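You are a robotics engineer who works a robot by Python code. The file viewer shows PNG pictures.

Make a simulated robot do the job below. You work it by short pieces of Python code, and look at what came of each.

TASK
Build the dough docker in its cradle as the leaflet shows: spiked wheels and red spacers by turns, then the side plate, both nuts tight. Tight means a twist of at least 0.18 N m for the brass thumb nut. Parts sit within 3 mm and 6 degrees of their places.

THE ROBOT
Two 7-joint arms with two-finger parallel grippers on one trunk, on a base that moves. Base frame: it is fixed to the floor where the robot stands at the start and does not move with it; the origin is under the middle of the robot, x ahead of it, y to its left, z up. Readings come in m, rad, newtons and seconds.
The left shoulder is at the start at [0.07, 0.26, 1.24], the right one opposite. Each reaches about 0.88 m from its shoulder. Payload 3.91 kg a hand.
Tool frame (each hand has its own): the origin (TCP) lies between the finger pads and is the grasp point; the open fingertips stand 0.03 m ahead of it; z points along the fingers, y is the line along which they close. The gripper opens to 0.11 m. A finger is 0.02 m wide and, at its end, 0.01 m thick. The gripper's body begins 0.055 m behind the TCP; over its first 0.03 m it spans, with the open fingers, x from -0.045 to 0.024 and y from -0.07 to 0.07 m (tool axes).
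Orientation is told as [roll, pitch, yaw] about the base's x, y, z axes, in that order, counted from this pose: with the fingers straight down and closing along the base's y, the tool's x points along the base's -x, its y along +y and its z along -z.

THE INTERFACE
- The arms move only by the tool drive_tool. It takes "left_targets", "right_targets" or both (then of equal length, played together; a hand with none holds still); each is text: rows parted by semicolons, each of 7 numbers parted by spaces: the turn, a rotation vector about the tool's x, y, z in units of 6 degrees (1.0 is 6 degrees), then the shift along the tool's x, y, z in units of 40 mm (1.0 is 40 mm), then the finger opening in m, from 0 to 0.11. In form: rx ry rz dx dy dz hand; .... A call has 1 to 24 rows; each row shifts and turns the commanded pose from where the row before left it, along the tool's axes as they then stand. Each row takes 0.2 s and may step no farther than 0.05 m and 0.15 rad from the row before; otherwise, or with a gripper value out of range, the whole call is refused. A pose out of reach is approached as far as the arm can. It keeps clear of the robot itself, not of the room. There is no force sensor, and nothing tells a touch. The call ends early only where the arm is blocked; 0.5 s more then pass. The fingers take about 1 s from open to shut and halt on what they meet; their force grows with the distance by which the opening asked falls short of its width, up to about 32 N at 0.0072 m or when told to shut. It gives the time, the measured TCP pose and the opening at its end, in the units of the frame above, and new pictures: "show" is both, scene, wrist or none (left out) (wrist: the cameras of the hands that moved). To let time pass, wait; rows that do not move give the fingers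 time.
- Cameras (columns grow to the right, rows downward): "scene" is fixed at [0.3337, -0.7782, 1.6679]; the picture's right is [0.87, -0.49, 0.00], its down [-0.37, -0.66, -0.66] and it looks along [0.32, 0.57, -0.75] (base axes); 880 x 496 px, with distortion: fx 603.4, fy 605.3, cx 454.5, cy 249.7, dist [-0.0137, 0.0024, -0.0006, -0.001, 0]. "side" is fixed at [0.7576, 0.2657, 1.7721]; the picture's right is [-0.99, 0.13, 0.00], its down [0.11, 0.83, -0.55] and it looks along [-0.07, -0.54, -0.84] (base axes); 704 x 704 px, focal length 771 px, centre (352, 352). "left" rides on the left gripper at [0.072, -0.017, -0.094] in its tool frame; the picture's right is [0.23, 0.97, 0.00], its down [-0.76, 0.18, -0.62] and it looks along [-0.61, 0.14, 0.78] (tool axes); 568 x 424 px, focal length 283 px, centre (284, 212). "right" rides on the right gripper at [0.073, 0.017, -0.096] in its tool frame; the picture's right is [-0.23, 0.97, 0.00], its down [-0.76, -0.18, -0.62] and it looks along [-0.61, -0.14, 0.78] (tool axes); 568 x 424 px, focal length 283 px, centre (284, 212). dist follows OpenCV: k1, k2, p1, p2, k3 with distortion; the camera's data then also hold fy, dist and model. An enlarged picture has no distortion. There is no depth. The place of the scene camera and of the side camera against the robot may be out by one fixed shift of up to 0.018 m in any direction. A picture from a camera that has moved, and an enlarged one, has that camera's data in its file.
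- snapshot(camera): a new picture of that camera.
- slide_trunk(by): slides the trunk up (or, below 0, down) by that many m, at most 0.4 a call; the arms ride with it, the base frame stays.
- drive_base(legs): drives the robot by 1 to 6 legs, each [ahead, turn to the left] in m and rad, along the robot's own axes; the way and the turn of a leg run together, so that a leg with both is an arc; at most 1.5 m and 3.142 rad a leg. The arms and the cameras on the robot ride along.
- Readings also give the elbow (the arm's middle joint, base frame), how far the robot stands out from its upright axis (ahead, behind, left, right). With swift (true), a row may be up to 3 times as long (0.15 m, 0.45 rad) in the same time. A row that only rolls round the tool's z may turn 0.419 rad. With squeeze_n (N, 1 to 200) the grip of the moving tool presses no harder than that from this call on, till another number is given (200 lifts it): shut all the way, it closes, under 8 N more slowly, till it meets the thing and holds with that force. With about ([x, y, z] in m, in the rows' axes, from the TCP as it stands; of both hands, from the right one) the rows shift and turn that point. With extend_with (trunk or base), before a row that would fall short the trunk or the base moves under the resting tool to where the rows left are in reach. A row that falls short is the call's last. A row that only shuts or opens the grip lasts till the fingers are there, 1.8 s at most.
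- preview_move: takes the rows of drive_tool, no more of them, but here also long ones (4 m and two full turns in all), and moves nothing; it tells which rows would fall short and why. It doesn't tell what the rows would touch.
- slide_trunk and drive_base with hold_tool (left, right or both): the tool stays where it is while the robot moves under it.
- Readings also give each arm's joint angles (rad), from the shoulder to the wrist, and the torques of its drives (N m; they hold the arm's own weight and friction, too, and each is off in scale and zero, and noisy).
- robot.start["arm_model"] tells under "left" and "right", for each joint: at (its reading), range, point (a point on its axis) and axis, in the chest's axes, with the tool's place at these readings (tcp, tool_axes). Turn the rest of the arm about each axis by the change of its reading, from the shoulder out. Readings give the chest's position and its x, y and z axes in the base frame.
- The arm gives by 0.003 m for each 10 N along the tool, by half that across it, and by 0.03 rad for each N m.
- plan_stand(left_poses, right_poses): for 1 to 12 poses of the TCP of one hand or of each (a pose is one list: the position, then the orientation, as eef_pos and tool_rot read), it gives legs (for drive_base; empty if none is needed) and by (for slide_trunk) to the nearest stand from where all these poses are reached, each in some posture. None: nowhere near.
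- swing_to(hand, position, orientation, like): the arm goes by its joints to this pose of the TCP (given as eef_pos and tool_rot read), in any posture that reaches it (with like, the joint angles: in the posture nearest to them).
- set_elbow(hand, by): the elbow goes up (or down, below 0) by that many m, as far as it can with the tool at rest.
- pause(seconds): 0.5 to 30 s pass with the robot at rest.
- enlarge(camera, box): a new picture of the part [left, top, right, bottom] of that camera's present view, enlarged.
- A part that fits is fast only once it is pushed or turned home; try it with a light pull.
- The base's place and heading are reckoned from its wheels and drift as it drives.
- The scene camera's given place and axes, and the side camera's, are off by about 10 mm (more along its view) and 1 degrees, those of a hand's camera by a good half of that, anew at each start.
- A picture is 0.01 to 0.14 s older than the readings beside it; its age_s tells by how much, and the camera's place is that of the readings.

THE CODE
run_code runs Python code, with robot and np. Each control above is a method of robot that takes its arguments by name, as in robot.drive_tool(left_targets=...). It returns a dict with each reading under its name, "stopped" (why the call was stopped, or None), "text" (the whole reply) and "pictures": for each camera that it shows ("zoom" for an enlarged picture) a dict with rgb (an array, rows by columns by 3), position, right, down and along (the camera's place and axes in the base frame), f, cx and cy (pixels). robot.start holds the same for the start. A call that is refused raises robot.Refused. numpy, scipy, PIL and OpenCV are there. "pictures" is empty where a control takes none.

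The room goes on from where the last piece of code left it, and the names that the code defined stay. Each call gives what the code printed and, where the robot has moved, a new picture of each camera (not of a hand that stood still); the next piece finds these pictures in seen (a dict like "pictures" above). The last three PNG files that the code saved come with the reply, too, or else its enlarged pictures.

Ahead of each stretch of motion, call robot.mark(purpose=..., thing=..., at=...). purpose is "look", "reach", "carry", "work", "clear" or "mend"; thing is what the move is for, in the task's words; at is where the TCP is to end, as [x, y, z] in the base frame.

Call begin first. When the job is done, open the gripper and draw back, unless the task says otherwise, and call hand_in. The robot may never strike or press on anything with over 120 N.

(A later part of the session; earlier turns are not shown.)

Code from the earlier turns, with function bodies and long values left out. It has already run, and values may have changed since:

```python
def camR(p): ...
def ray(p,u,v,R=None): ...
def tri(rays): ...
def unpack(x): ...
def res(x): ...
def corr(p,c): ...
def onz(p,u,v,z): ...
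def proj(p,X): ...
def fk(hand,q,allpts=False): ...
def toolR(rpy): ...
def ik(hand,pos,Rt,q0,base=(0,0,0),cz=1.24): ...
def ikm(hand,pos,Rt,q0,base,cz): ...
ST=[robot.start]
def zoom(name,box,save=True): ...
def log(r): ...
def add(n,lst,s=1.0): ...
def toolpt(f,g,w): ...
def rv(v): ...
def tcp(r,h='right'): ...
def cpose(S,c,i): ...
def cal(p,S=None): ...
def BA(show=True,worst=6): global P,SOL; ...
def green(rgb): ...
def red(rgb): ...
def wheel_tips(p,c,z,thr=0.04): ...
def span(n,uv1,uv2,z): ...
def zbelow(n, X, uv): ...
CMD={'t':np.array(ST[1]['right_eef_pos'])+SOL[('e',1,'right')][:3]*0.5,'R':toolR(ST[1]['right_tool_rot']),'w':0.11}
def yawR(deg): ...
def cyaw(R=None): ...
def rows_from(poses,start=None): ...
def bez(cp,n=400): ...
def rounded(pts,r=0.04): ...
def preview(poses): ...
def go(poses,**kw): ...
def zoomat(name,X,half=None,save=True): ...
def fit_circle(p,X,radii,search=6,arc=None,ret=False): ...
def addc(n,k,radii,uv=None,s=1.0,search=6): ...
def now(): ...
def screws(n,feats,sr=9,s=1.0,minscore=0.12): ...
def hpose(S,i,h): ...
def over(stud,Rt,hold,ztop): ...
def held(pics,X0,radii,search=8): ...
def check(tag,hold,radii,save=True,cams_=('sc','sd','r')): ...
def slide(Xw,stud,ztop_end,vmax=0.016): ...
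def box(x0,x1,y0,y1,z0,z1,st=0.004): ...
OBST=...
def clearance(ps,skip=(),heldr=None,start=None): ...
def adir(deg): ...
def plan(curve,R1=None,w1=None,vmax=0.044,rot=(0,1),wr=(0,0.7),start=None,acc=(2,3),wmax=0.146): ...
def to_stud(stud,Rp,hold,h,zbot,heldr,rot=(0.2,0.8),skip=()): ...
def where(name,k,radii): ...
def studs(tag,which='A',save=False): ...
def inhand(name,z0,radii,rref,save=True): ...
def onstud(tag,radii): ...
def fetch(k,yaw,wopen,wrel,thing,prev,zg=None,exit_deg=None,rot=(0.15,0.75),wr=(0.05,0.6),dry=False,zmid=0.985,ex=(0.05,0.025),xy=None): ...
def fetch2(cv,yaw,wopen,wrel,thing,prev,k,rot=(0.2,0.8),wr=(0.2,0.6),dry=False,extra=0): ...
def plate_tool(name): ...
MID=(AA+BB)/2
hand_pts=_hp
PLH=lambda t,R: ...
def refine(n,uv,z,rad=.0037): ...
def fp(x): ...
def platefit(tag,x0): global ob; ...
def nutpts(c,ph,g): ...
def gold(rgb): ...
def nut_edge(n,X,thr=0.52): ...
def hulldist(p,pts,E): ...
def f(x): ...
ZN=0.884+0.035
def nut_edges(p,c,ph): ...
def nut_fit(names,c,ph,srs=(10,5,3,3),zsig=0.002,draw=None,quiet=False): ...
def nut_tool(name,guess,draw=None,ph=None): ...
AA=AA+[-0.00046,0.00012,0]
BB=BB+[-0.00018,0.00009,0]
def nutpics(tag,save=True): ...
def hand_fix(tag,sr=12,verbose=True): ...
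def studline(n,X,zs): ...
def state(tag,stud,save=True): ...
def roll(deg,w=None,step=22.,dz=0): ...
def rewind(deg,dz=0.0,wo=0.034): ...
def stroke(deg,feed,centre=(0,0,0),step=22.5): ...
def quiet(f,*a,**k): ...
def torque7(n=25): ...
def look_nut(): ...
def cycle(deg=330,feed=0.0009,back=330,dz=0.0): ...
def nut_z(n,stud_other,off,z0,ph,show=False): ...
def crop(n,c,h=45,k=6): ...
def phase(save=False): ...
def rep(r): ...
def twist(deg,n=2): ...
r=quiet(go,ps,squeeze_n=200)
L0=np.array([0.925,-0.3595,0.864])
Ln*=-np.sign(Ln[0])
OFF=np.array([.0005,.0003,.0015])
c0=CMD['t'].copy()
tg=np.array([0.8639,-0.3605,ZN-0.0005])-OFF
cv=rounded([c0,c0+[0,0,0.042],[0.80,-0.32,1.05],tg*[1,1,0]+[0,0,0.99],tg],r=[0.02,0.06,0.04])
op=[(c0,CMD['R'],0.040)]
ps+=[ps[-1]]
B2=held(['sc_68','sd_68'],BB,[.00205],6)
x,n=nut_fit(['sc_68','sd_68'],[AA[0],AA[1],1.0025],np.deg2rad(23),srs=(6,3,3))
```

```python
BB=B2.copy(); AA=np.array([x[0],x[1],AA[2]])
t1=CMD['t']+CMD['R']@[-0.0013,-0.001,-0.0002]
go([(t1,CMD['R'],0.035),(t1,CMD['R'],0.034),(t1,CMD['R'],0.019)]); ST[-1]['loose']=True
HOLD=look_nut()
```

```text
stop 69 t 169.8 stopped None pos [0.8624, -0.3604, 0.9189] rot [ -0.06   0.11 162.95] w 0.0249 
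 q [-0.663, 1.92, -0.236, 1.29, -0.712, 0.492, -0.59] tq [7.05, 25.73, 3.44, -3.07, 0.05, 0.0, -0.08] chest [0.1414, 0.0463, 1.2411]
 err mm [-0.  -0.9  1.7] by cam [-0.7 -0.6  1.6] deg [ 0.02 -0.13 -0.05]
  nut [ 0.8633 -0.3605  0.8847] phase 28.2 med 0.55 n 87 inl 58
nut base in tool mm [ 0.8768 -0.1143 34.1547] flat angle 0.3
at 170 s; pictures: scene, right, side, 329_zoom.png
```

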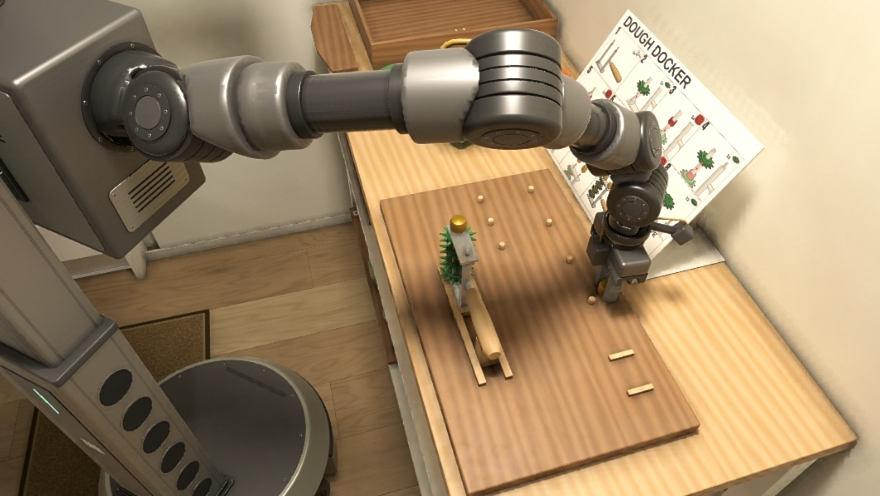

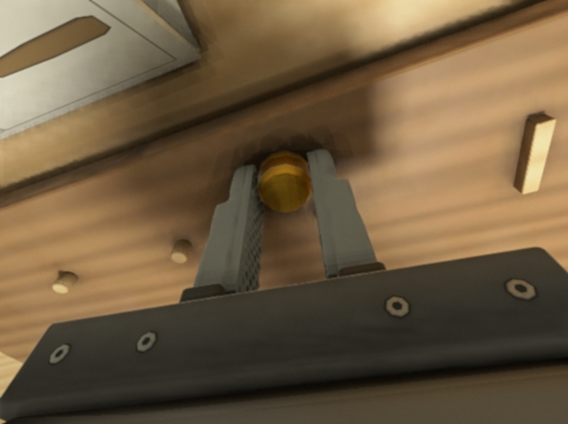

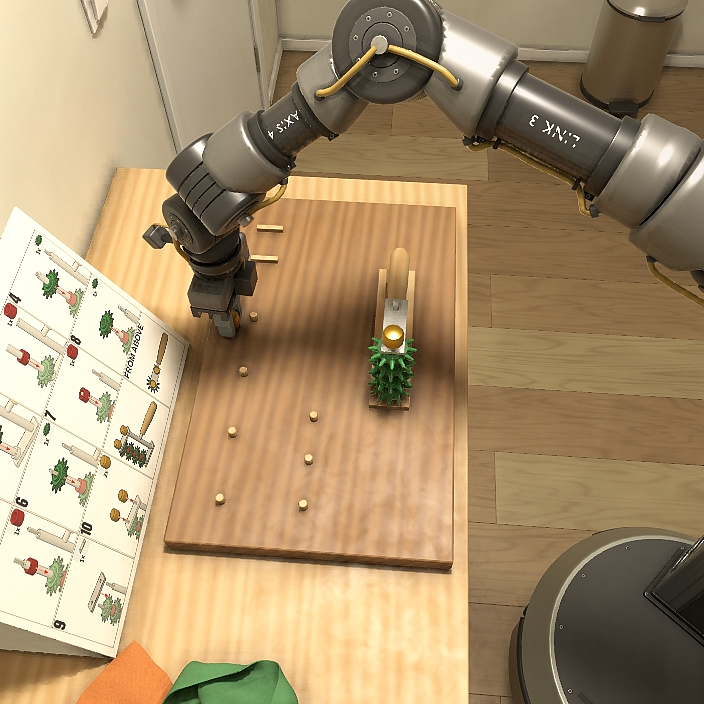

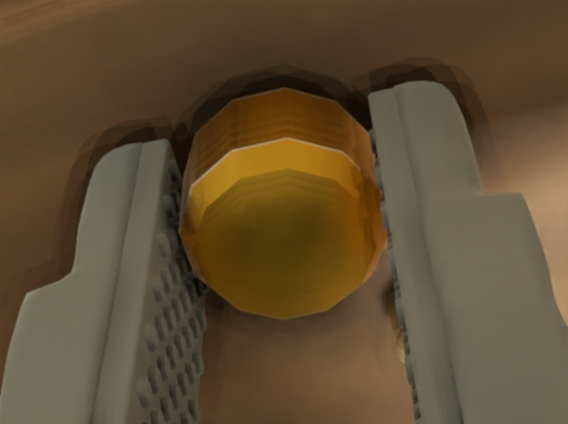

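```python
del OBST['N2']
Rp=yawR(243); OFF=np.array([.0,.0002,.002])
end=over(BB,Rp,HOLD,BB[2]+0.003)-OFF; c0=CMD['t'].copy(); zt=end[2]+0.016
cv=rounded([c0,c0+[0,0,0.035],[0.79,-0.33,zt],end*[1,1,0]+[0,0,zt],end],r=[0.025,0.07,0.016])
ps=plan(cv,Rp,rot=(0.08,0.88),acc=(2,3)); ps+=[ps[-1]]
clearance([(a,b,0.025) for a,b,c in ps],heldr=0.013,start=(CMD['t'],CMD['R'],0.025))
print('leaflet mm',[int(((p_[0]+hand_pts(.025)@p_[1].T-L0)@Ln).min()*1000) for p_ in ps])
robot.mark(purpose='carry',thing='brass thumb nut',at=[float(BB[0]),float(BB[1]),1.041])
go(ps); ST[-1]['loose']=True
t,R,h=state('70',BB)
x,n=nut_fit(['sc_70','sd_70'],t+R@h,np.deg2rad(cyaw()+15),srs=(5,3,3)); print('nut by edges',(x[:3]-BB)*1000)
```

```text
clear p1:13 p1:16 p1:34 p1:58 p1:78 p1:97 plB:111 plB:95 plB:78 plB:61 plB:44 Bs:24 Bs:18 Bs:11 Bs:9 Bs:9
leaflet mm [45, 60, 86, 109, 128, 149, 171, 193, 212, 232, 254, 280, 304, 307, 306, 306]
stop 70 t 173.0 stopped None pos [0.6493, -0.2749, 1.0539] rot [   0.06    0.17 -116.94] w 0.0248 
 q [0.236, 2.332, -0.845, 2.334, -0.717, 0.229, -1.574] tq [1.72, 23.57, 3.67, -2.07, 0.04, -0.14, -0.04] chest [0.1422, 0.0473, 1.2394]
 err mm [-0.7 -0.6  1.4] by cam [-0.4 -0.5  0.8] deg [ 0.13 -0.13  0.06]
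  hand by ['sc', 'sc', 'sc', 'sc', 'sd', 'sd'] reading+ [1.2307 0.6286 0.373 ] res 0.5 actual-cmd [0.4899 0.0509 1.7494]
  nut [ 0.6499 -0.274   1.0198] phase 18.2 med 0.45 n 66 inl 59
nut base in tool mm [ 1.0124  0.065  34.0647] flat angle 0.1
nut base - stud top mm [ 0.7871 -0.0335  2.8427] gap to plate 19.41
  nut [ 0.651  -0.2737  1.02  ] phase 18.0 med 0.73 n 172 inl 107
nut by edges [ 0.6261 -0.4174  2.6542]
at 173 s; pictures: scene, right, side, sc_70.png, sd_70.png, r_70.png
```

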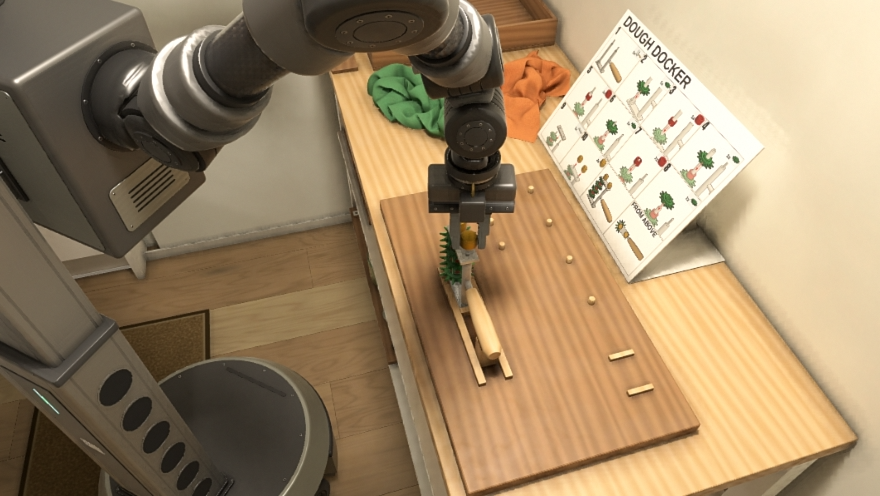

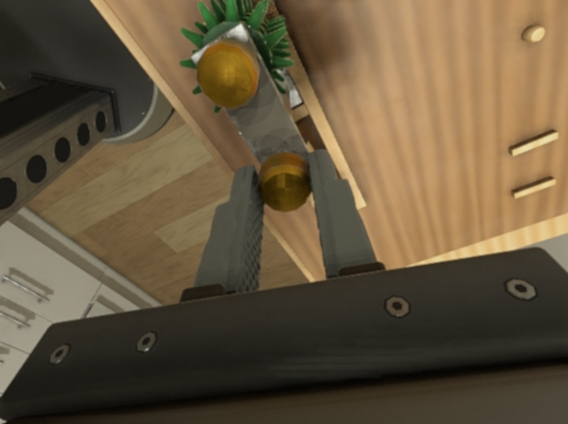

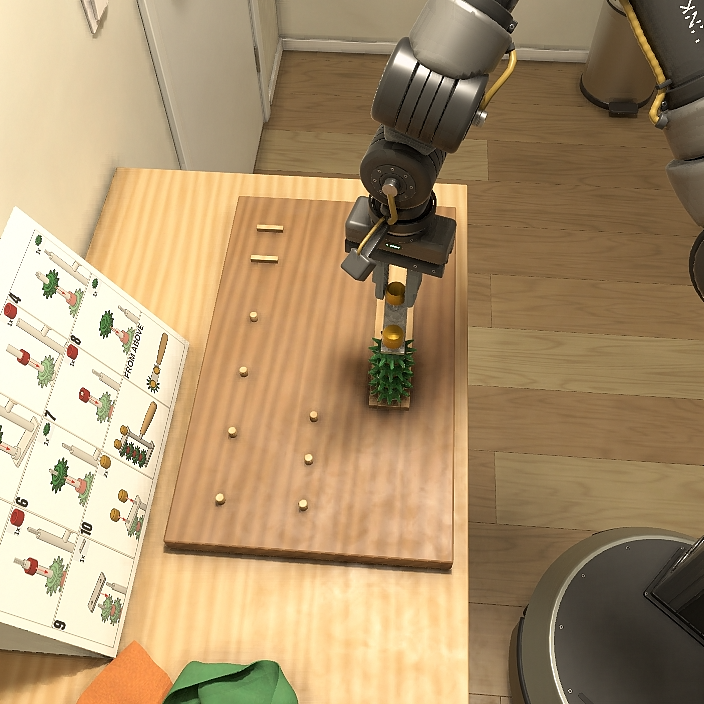

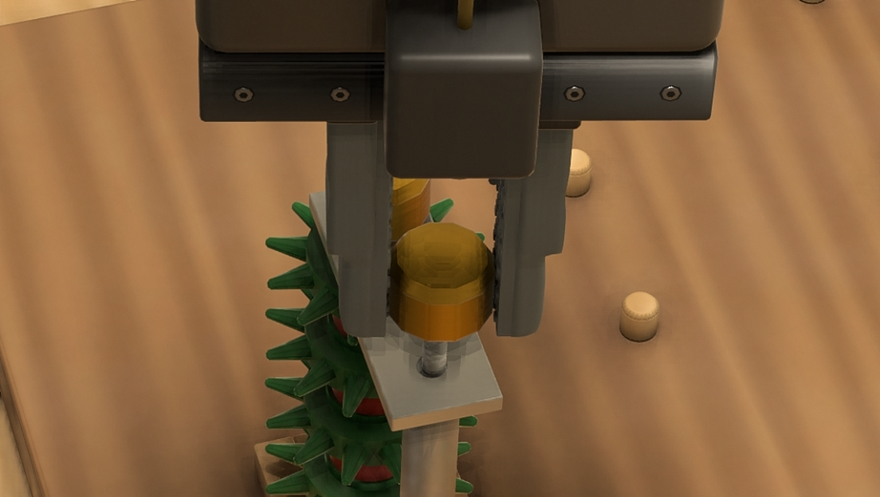

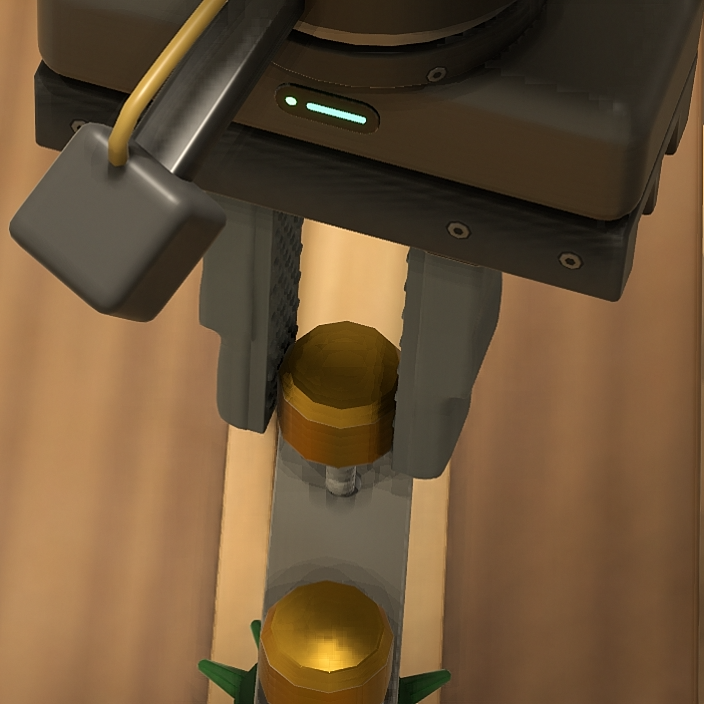

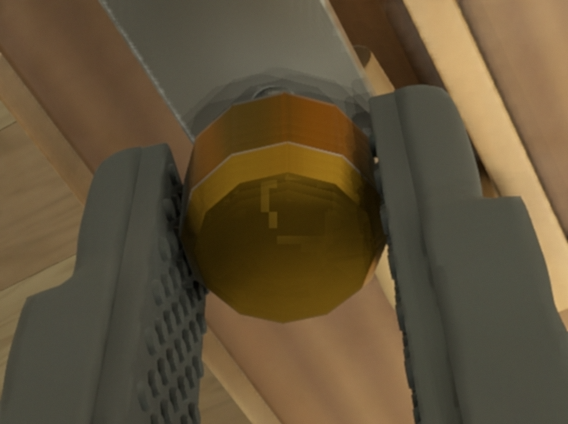

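```python
HOLD=np.array([0.0009,0,0.034])
ax=CMD['t']+CMD['R']@HOLD+[-0.0005,0.0002,0]; ps=[]
for dz,a in [(0.001,0),(0.0028,0),(0.005,0)]+[(0.005+0.0096*(i+1)/9,75*(i+1)/9) for i in range(9)]:
    R1=CMD['R']@rv([0,0,-np.deg2rad(a)]); ps.append((ax-[0,0,dz]-R1@HOLD,R1,0.017))
ps.append(ps[-1])
go(ps); ST[-1]['loose']=True
t,R,h=state('71',BB)
```

```text
stop 71 t 175.9 stopped None pos [0.6507, -0.2746, 1.0419] rot [ -0.06   0.11 -42.46] w 0.0252 
 q [0.248, 2.283, -0.846, 2.33, -0.75, 0.194, -2.875] tq [1.42, 23.0, 3.1, -0.28, -0.15, 0.2, -0.3] chest [0.1417, 0.0474, 1.2406]
 err mm [ 0.1 -0.7  4. ] by cam [1.2 0.8 2.9] deg [ 0.03  0.12 -0.46]
  hand by ['sd', 'sd', 'sd'] reading+ [-0.274   0.9645 -0.5306] res 0.8 actual-cmd [-0.1922  0.2871  3.4457]
  nut [ 0.6495 -0.2734  1.0083] phase 20.0 med 0.57 n 65 inl 49
nut base in tool mm [ 1.6499  0.0608 33.6234] flat angle -12.5
nut base - stud top mm [-1.1595  0.8328 -9.6197] gap to plate 6.95
at 176 s; pictures: scene, right, side, sc_71.png, sd_71.png, r_71.png
```

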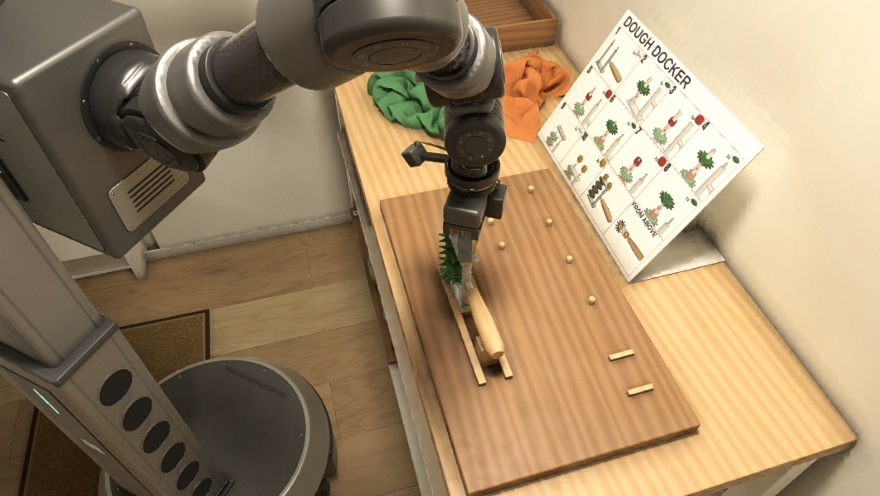

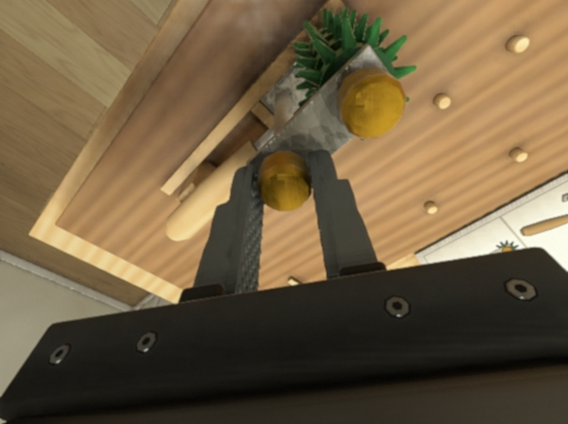

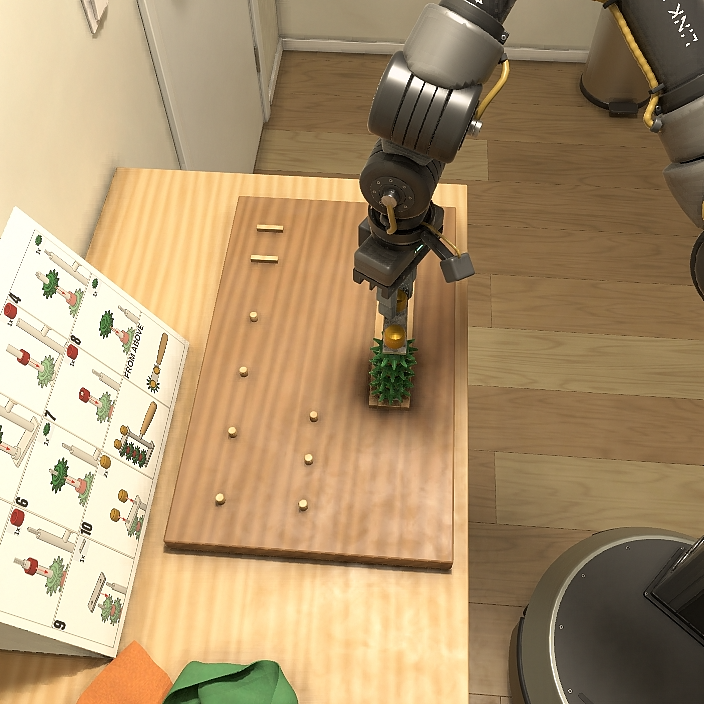

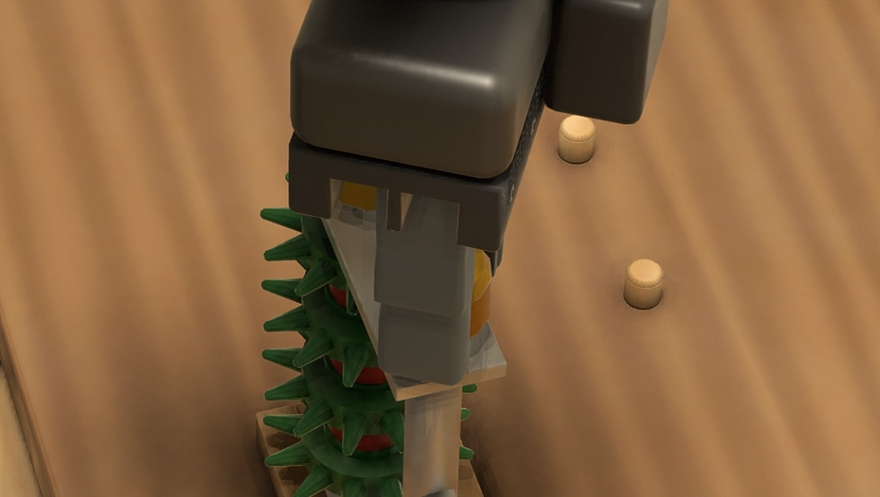

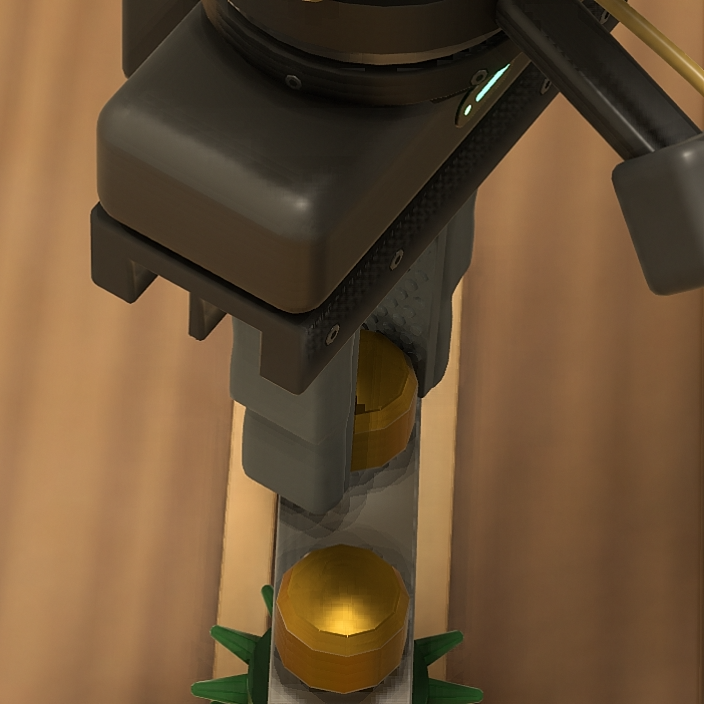

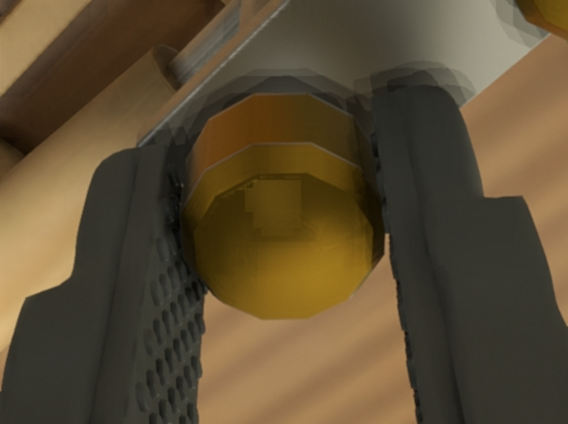

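```python
x,n=nut_fit(['sd_71'],[AA[0],AA[1],1.0026],np.deg2rad(22),srs=(8,3,3),zsig=1e-5); print('nut A moved',(x[:2]-AA[:2])*1000)
zoomat('sd_71f',MID+[0,-0.04,-0.08],95); zoomat('sc_71f',MID+[0,-0.05,-0.07],110); zoom('r_71f',[150,30,430,240])
```

```text
nut [ 0.6594 -0.2244  1.0026] phase 23.7 med 0.76 n 101 inl 67
nut A moved [-1.8763  0.177 ]
at 176 s; pictures: sd_71f.png, sc_71f.png, r_71f.png
```

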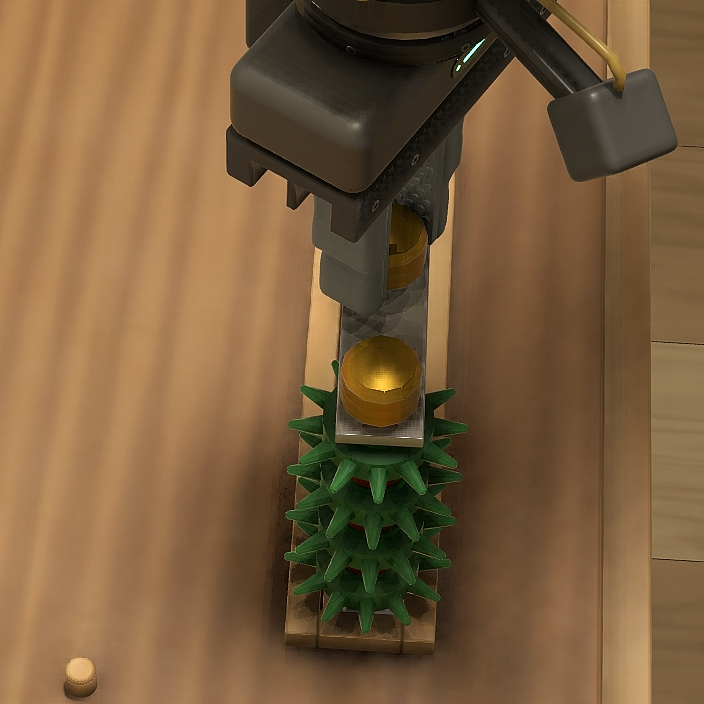

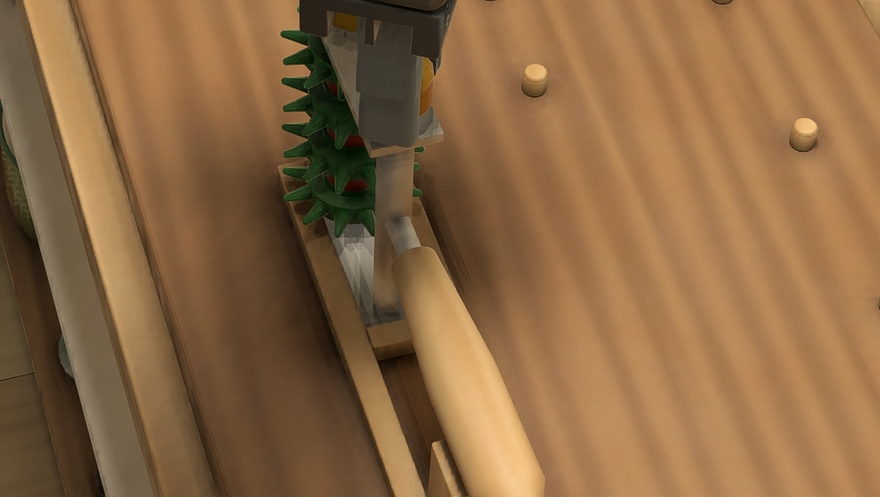

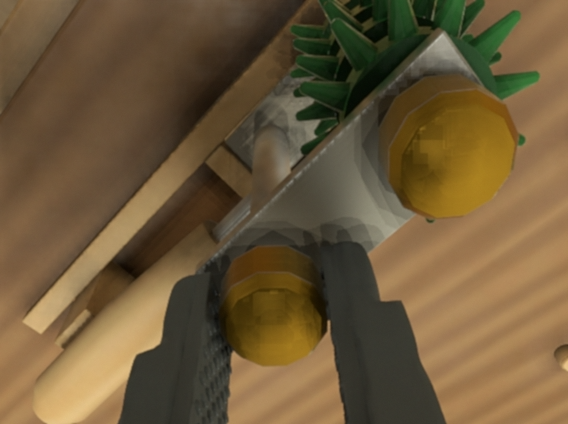

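```python
robot.mark(purpose='mend',thing='brass thumb nut',at=[float(BB[0]),float(BB[1]),1.041])
t1=np.array([ax[0],ax[1],CMD['t'][2]+0.001]); 
go([(CMD['t'],CMD['R'],0.034),((CMD['t']+t1)/2,yawR(311),0.034),(t1,yawR(305),0.034),(t1,yawR(305),0.034)]); ST[-1]['loose']=True
t,R,h=state('72',BB)
x,n=nut_fit(['sd_72'],[AA[0],AA[1],1.0026],np.deg2rad(22),srs=(8,3,3),zsig=1e-5); print('nut A moved',(x[:2]-AA[:2])*1000)
```

```text
stop 72 t 177.6 stopped None pos [0.6493, -0.2732, 1.0415] rot [ -0.11   0.29 -54.95] w 0.0343 
 q [0.234, 2.297, -0.852, 2.332, -0.73, 0.199, -2.658] tq [2.57, 23.56, 4.27, -1.66, 0.06, -0.02, -0.11] chest [0.1412, 0.0467, 1.24]
 err mm [-0.6  0.1  2.6] by cam [-0.2 -0.9  1.7] deg [0.17 0.26 0.05]
  hand by ['sc', 'sc', 'sd', 'sd', 'sd'] reading+ [ 0.1422 -0.9411 -0.3758] res 1.4 actual-cmd [-0.5071 -0.8208  2.2006]
  nut [ 0.6506 -0.2723  1.0071] phase 19.5 med 0.44 n 72 inl 57
nut base in tool mm [-0.2313  1.668  34.4221] flat angle -0.6
nut base - stud top mm [  0.4484   0.018  -10.6708] gap to plate 5.9
  nut [ 0.6607 -0.2245  1.0026] phase 24.0 med 0.74 n 100 inl 64
nut A moved [-0.6213  0.0534]
at 178 s; pictures: scene, right, side, sc_72.png, sd_72.png, r_72.png
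```

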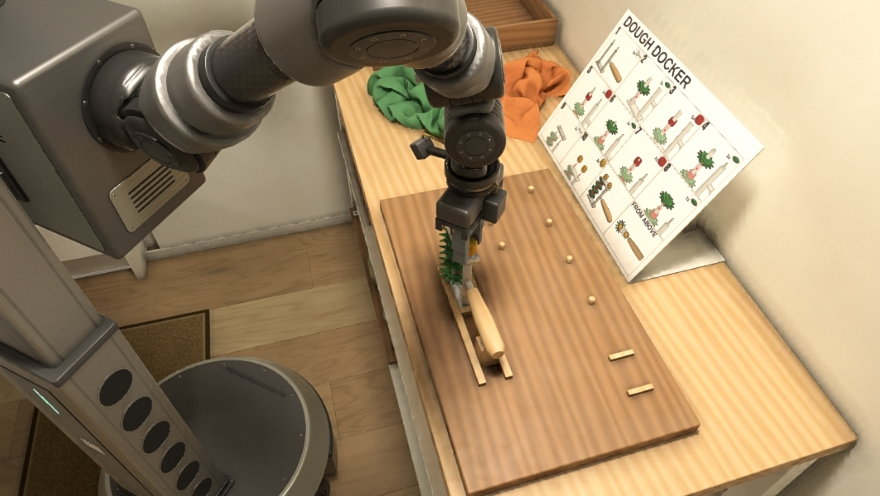

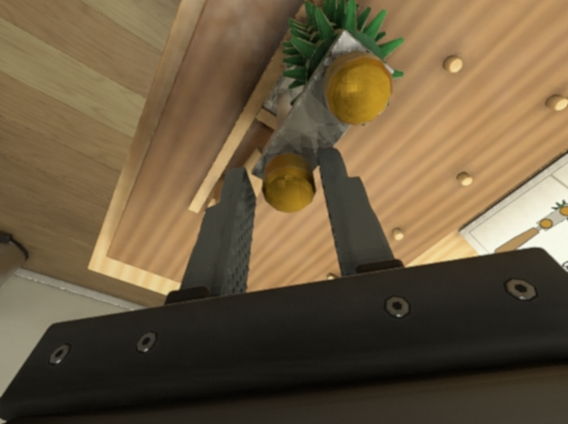

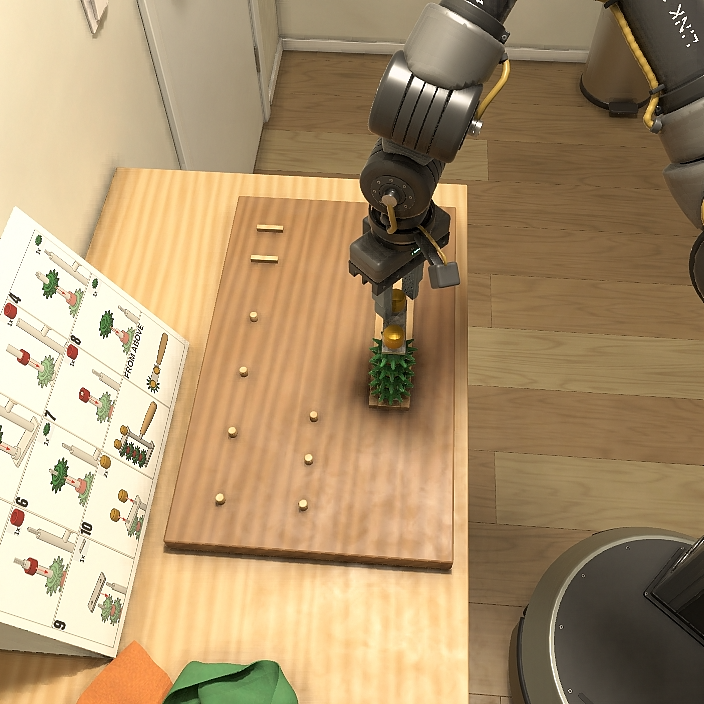

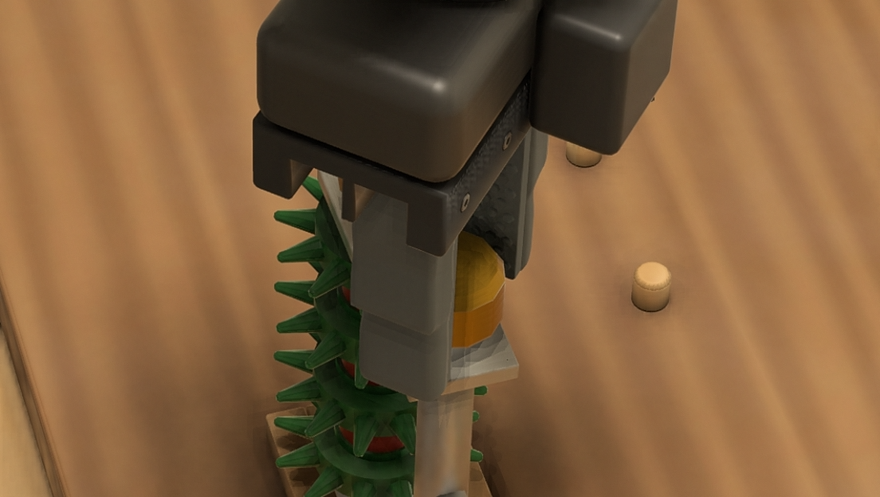

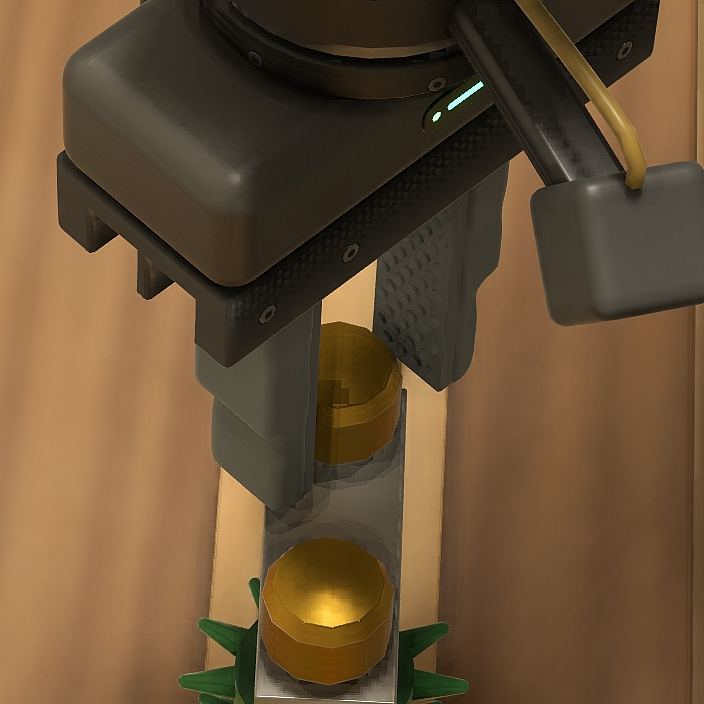

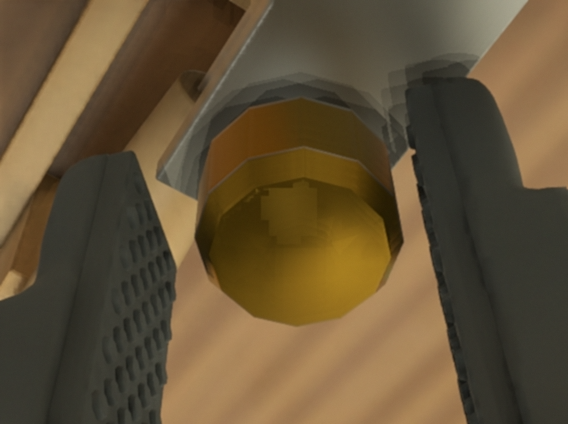

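```python
HOLD=np.array([0,0,0.034])
robot.mark(purpose='work',thing='brass thumb nut',at=[float(BB[0]),float(BB[1]),1.036])
r=go(stroke(62,0.0013,(-0.0001,0.0012,0.0002)),squeeze_n=14); ST[-1]['loose']=True
t,R,h=state('73',BB)
x,n=nut_fit(['sc_73','sd_73'],t+R@h,np.deg2rad(cyaw()+15),srs=(5,3,3))
```

```text
stop 73 t 180.0 stopped None pos [0.6513, -0.2732, 1.0418] rot [  -0.06    0.17 -117.11] w 0.0248 
 q [0.239, 2.29, -0.848, 2.33, -0.737, 0.195, -1.573] tq [2.3, 21.86, 3.63, -1.23, 0.05, -0.05, -0.13] chest [0.141, 0.0471, 1.24]
 err mm [ 0.3 -0.5  4.4] by cam [-0.5 -2.5  3.4] deg [ 0.18 -0.03 -0.11]
  hand by ['sc', 'sc', 'sc', 'sc', 'sd', 'sd', 'sd'] reading+ [-0.4484 -0.6555 -1.3347] res 3.4 actual-cmd [-0.1381 -1.1415  3.0417]
  nut [ 0.6514 -0.273   1.0078] phase 18.0 med 0.42 n 67 inl 56
nut base in tool mm [ 0.1082  0.0019 34.0046] flat angle 0.1
nut base - stud top mm [  0.5819  -0.3645 -10.9077] gap to plate 5.66
  nut [ 0.6508 -0.2736  1.0064] phase 18.1 med 0.74 n 171 inl 108
at 180 s; pictures: scene, right, side, sc_73.png, sd_73.png, r_73.png
```

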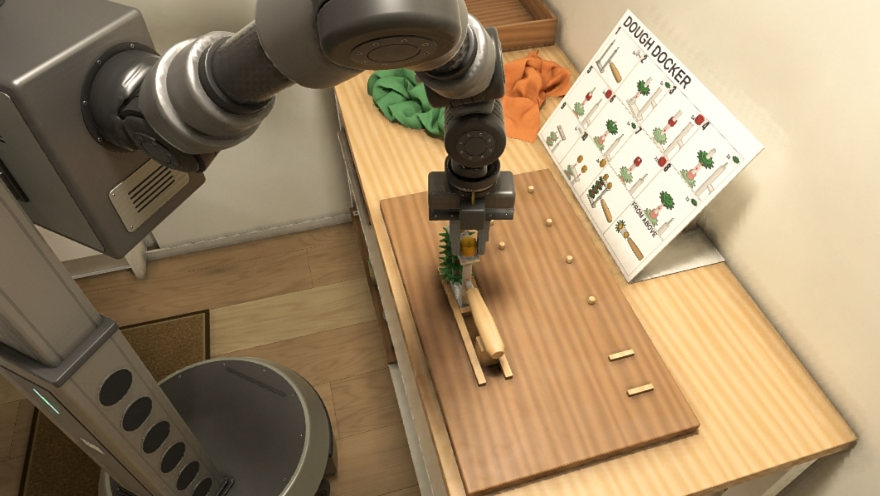

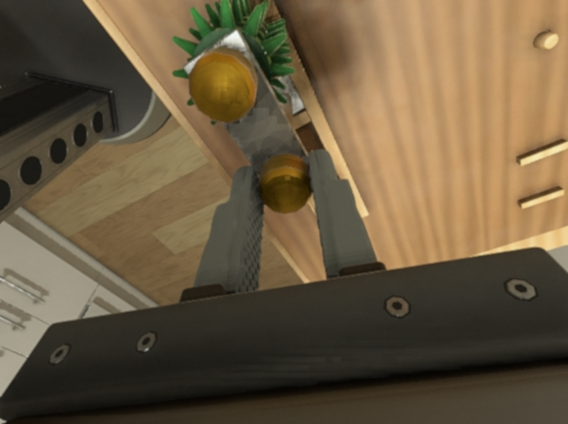

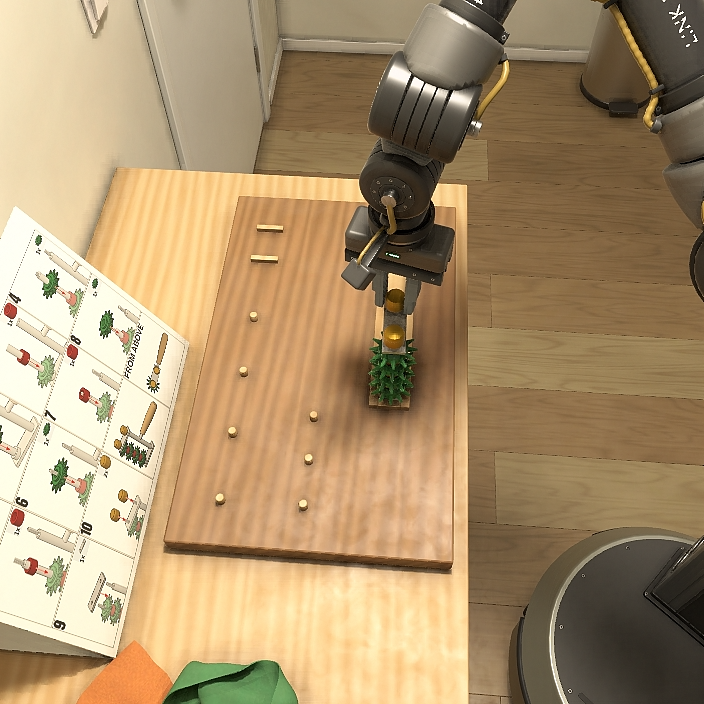

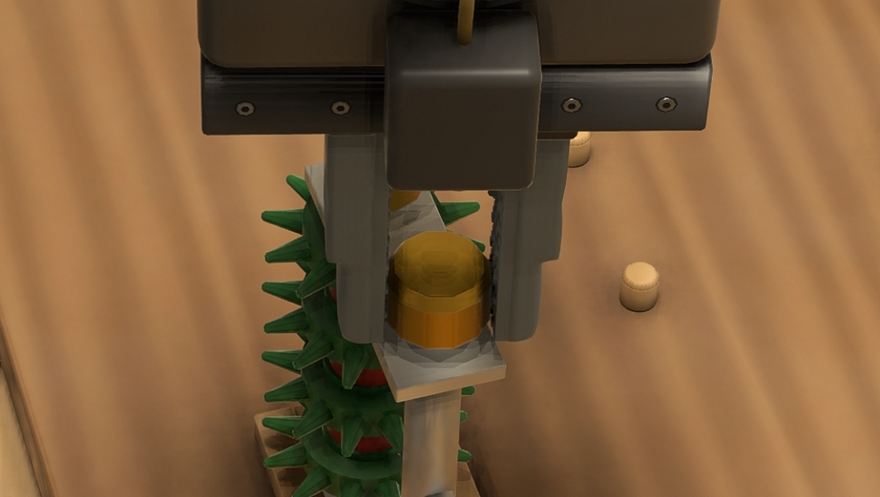

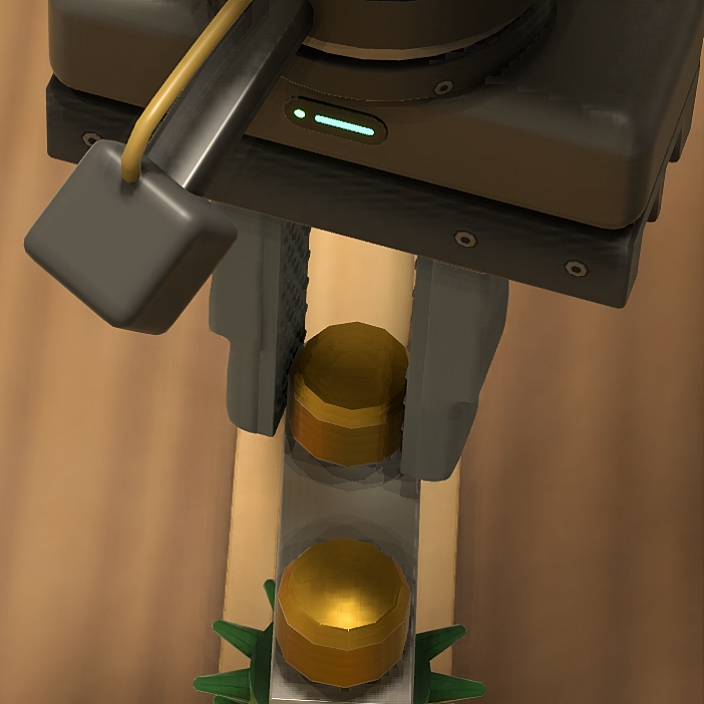

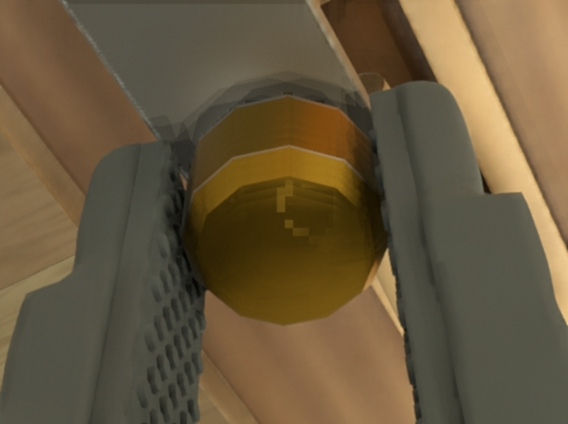

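```python
r=quiet(go,roll(-255)); ST[-1]['loose']=True; rep(r)
def cycle(deg=330,feed=0.0009,back=330,dz=0.0):
    quiet(go,rewind(back,dz)); ST[-1]['loose']=True
    ph,fa,h,k=phase(); h=h/1000; print('  open: phase',round(ph,1),'flat',round(fa,1),np.round(h*1000,1),k)
    assert abs(fa)<4 and np.hypot(h[0],h[1])<0.0025
    cen=np.clip([(h[0]-0.0001)*0.6,h[1]*0.6,(h[2]-0.0338)*0.5],-0.0008,0.0008); cen[np.abs(cen)<0.0003]=0
    r=quiet(go,stroke(deg,feed,cen)); ST[-1]['loose']=True; rep(r); print('   z',r['right_eef_pos'][2],'cmd',CMD['t'][2].round(4),'q7',r['right_joint angles'][6]); return r
r=cycle(dz=0.0004); 
if abs(phase()[1])<4: r=cycle()
```

```text
stop 74 yaw -12.0 lag -0.26 w 0.0248 tq7 -0.03 | nut phase 2.5 flat -0.2 [ 0.1 -0.  34. ] 49
  open: phase 2.1 flat -1.0 [-0.1 -0.  33.9] 55
stop 76 yaw -12.0 lag -0.2 w 0.0251 tq7 -0.11 | nut phase 3.0 flat 0.2 [-0.7  0.  33.7] 49
   z 1.0387 cmd 1.0369 q7 2.885
  open: phase 2.3 flat -0.8 [ 0.4 -0.2 34.9] 58
stop 78 yaw -12.0 lag -0.2 w 0.0251 tq7 -0.13 | nut phase 2.1 flat -0.7 [ 0.8 -0.  34. ] 50
   z 1.0387 cmd 1.0355 q7 2.883
at 202 s; pictures: scene, right, side, 360_zoom.png, 362_zoom.png, 364_zoom.png
```

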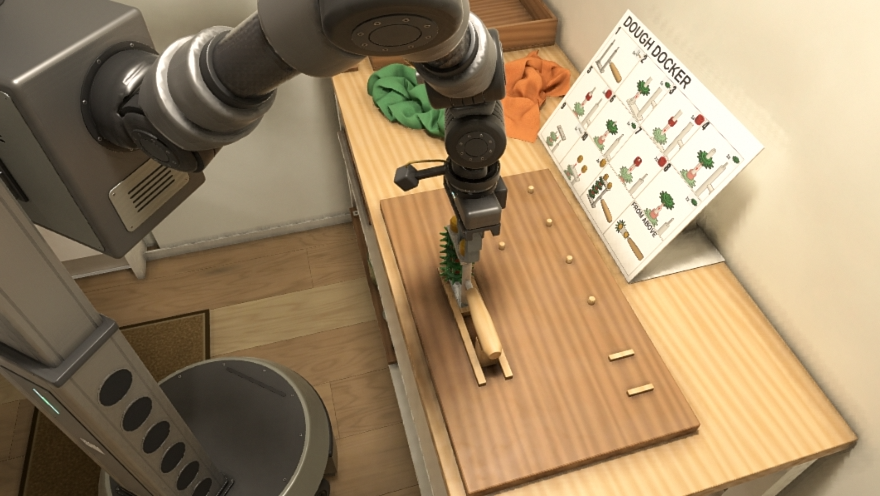

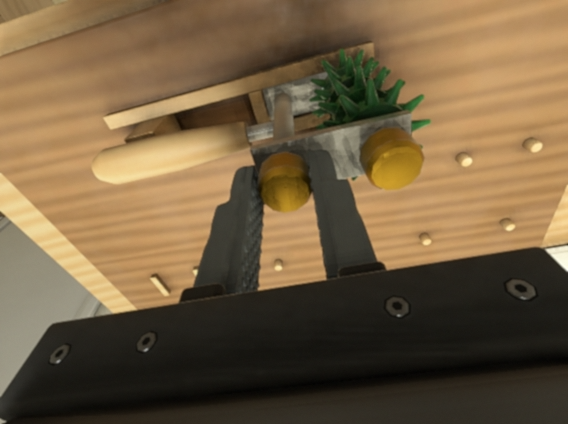

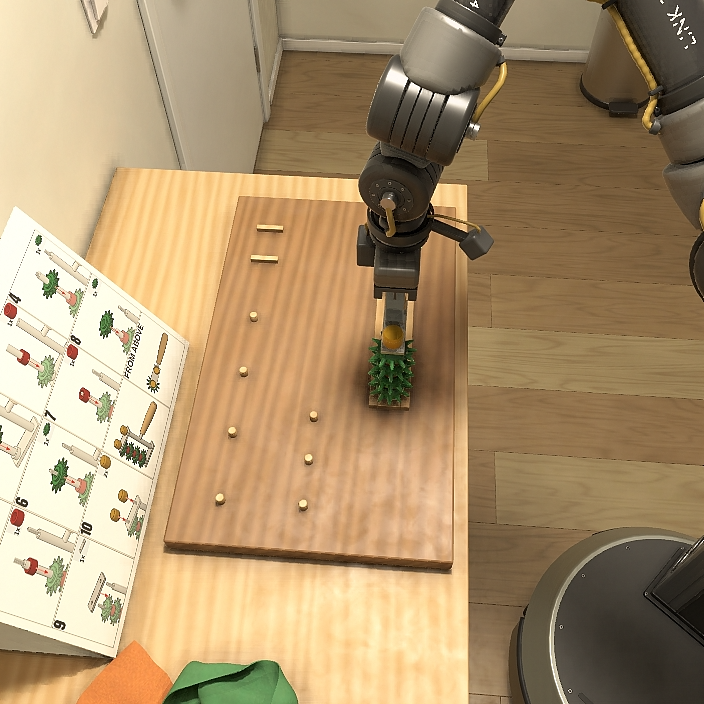

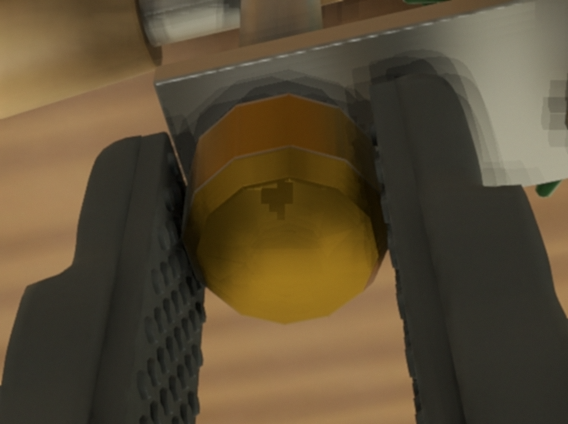

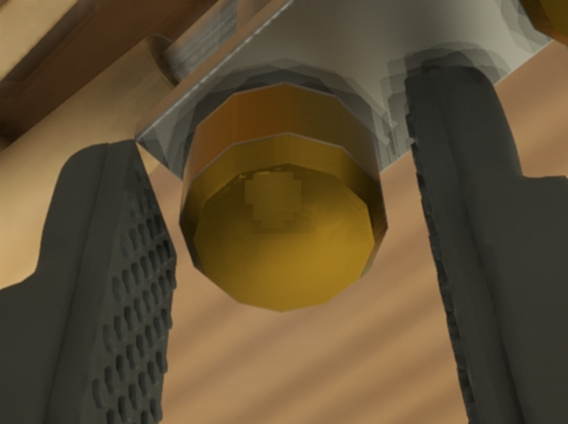

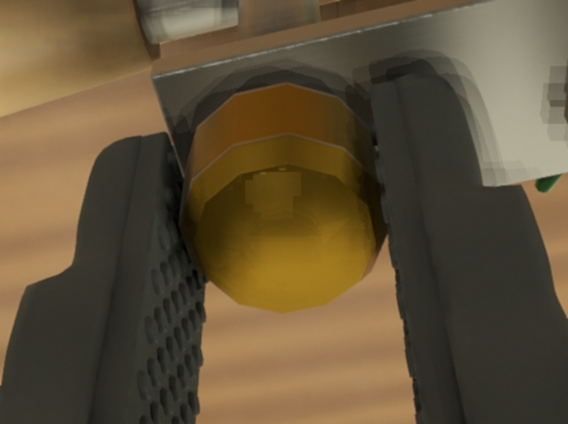

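```python
r=cycle()
if abs(phase()[1])<4:
    quiet(go,rewind(300,0.0002)); ST[-1]['loose']=True
tag=str(len(ST)-1); t,R,h=state(tag,BB)
x,n=nut_fit(['sc_'+tag,'sd_'+tag],t+R@h,np.deg2rad(cyaw()+15),srs=(5,3,3),draw='fit.png'); print('above seat mm',(x[2]-1.0026)*1000,((t+R@h)[2]-1.0026)*1000)
```

```text
open: phase 2.4 flat -0.5 [ 0.1 -0.4 32.8] 52
stop 80 yaw -12.0 lag -0.32 w 0.0247 tq7 0.03 | nut phase 2.2 flat -0.5 [ 1.  -0.  33.7] 51
   z 1.0382 cmd 1.0351 q7 2.887
  hand by ['sc', 'sc', 'sd', 'sd', 'sd', 'sd'] reading+ [-0.116  -0.064  -1.0375] res 0.7 actual-cmd [0.0943 0.15   0.8991]
  nut [ 0.6509 -0.2728  1.0044] phase 2.4 med 0.41 n 68 inl 52
nut base in tool mm [-0.1644 -0.4947 32.8262] flat angle -0.8
nut base - stud top mm [  0.4008   0.4041 -14.0334] gap to plate 2.54
  nut [ 0.6507 -0.2732  1.003 ] phase 2.6 med 0.78 n 157 inl 99
above seat mm 0.4156011339593313 0.735554700855845
at 215 s; pictures: scene, right, side, sd_81.png, r_81.png, fit.png
```

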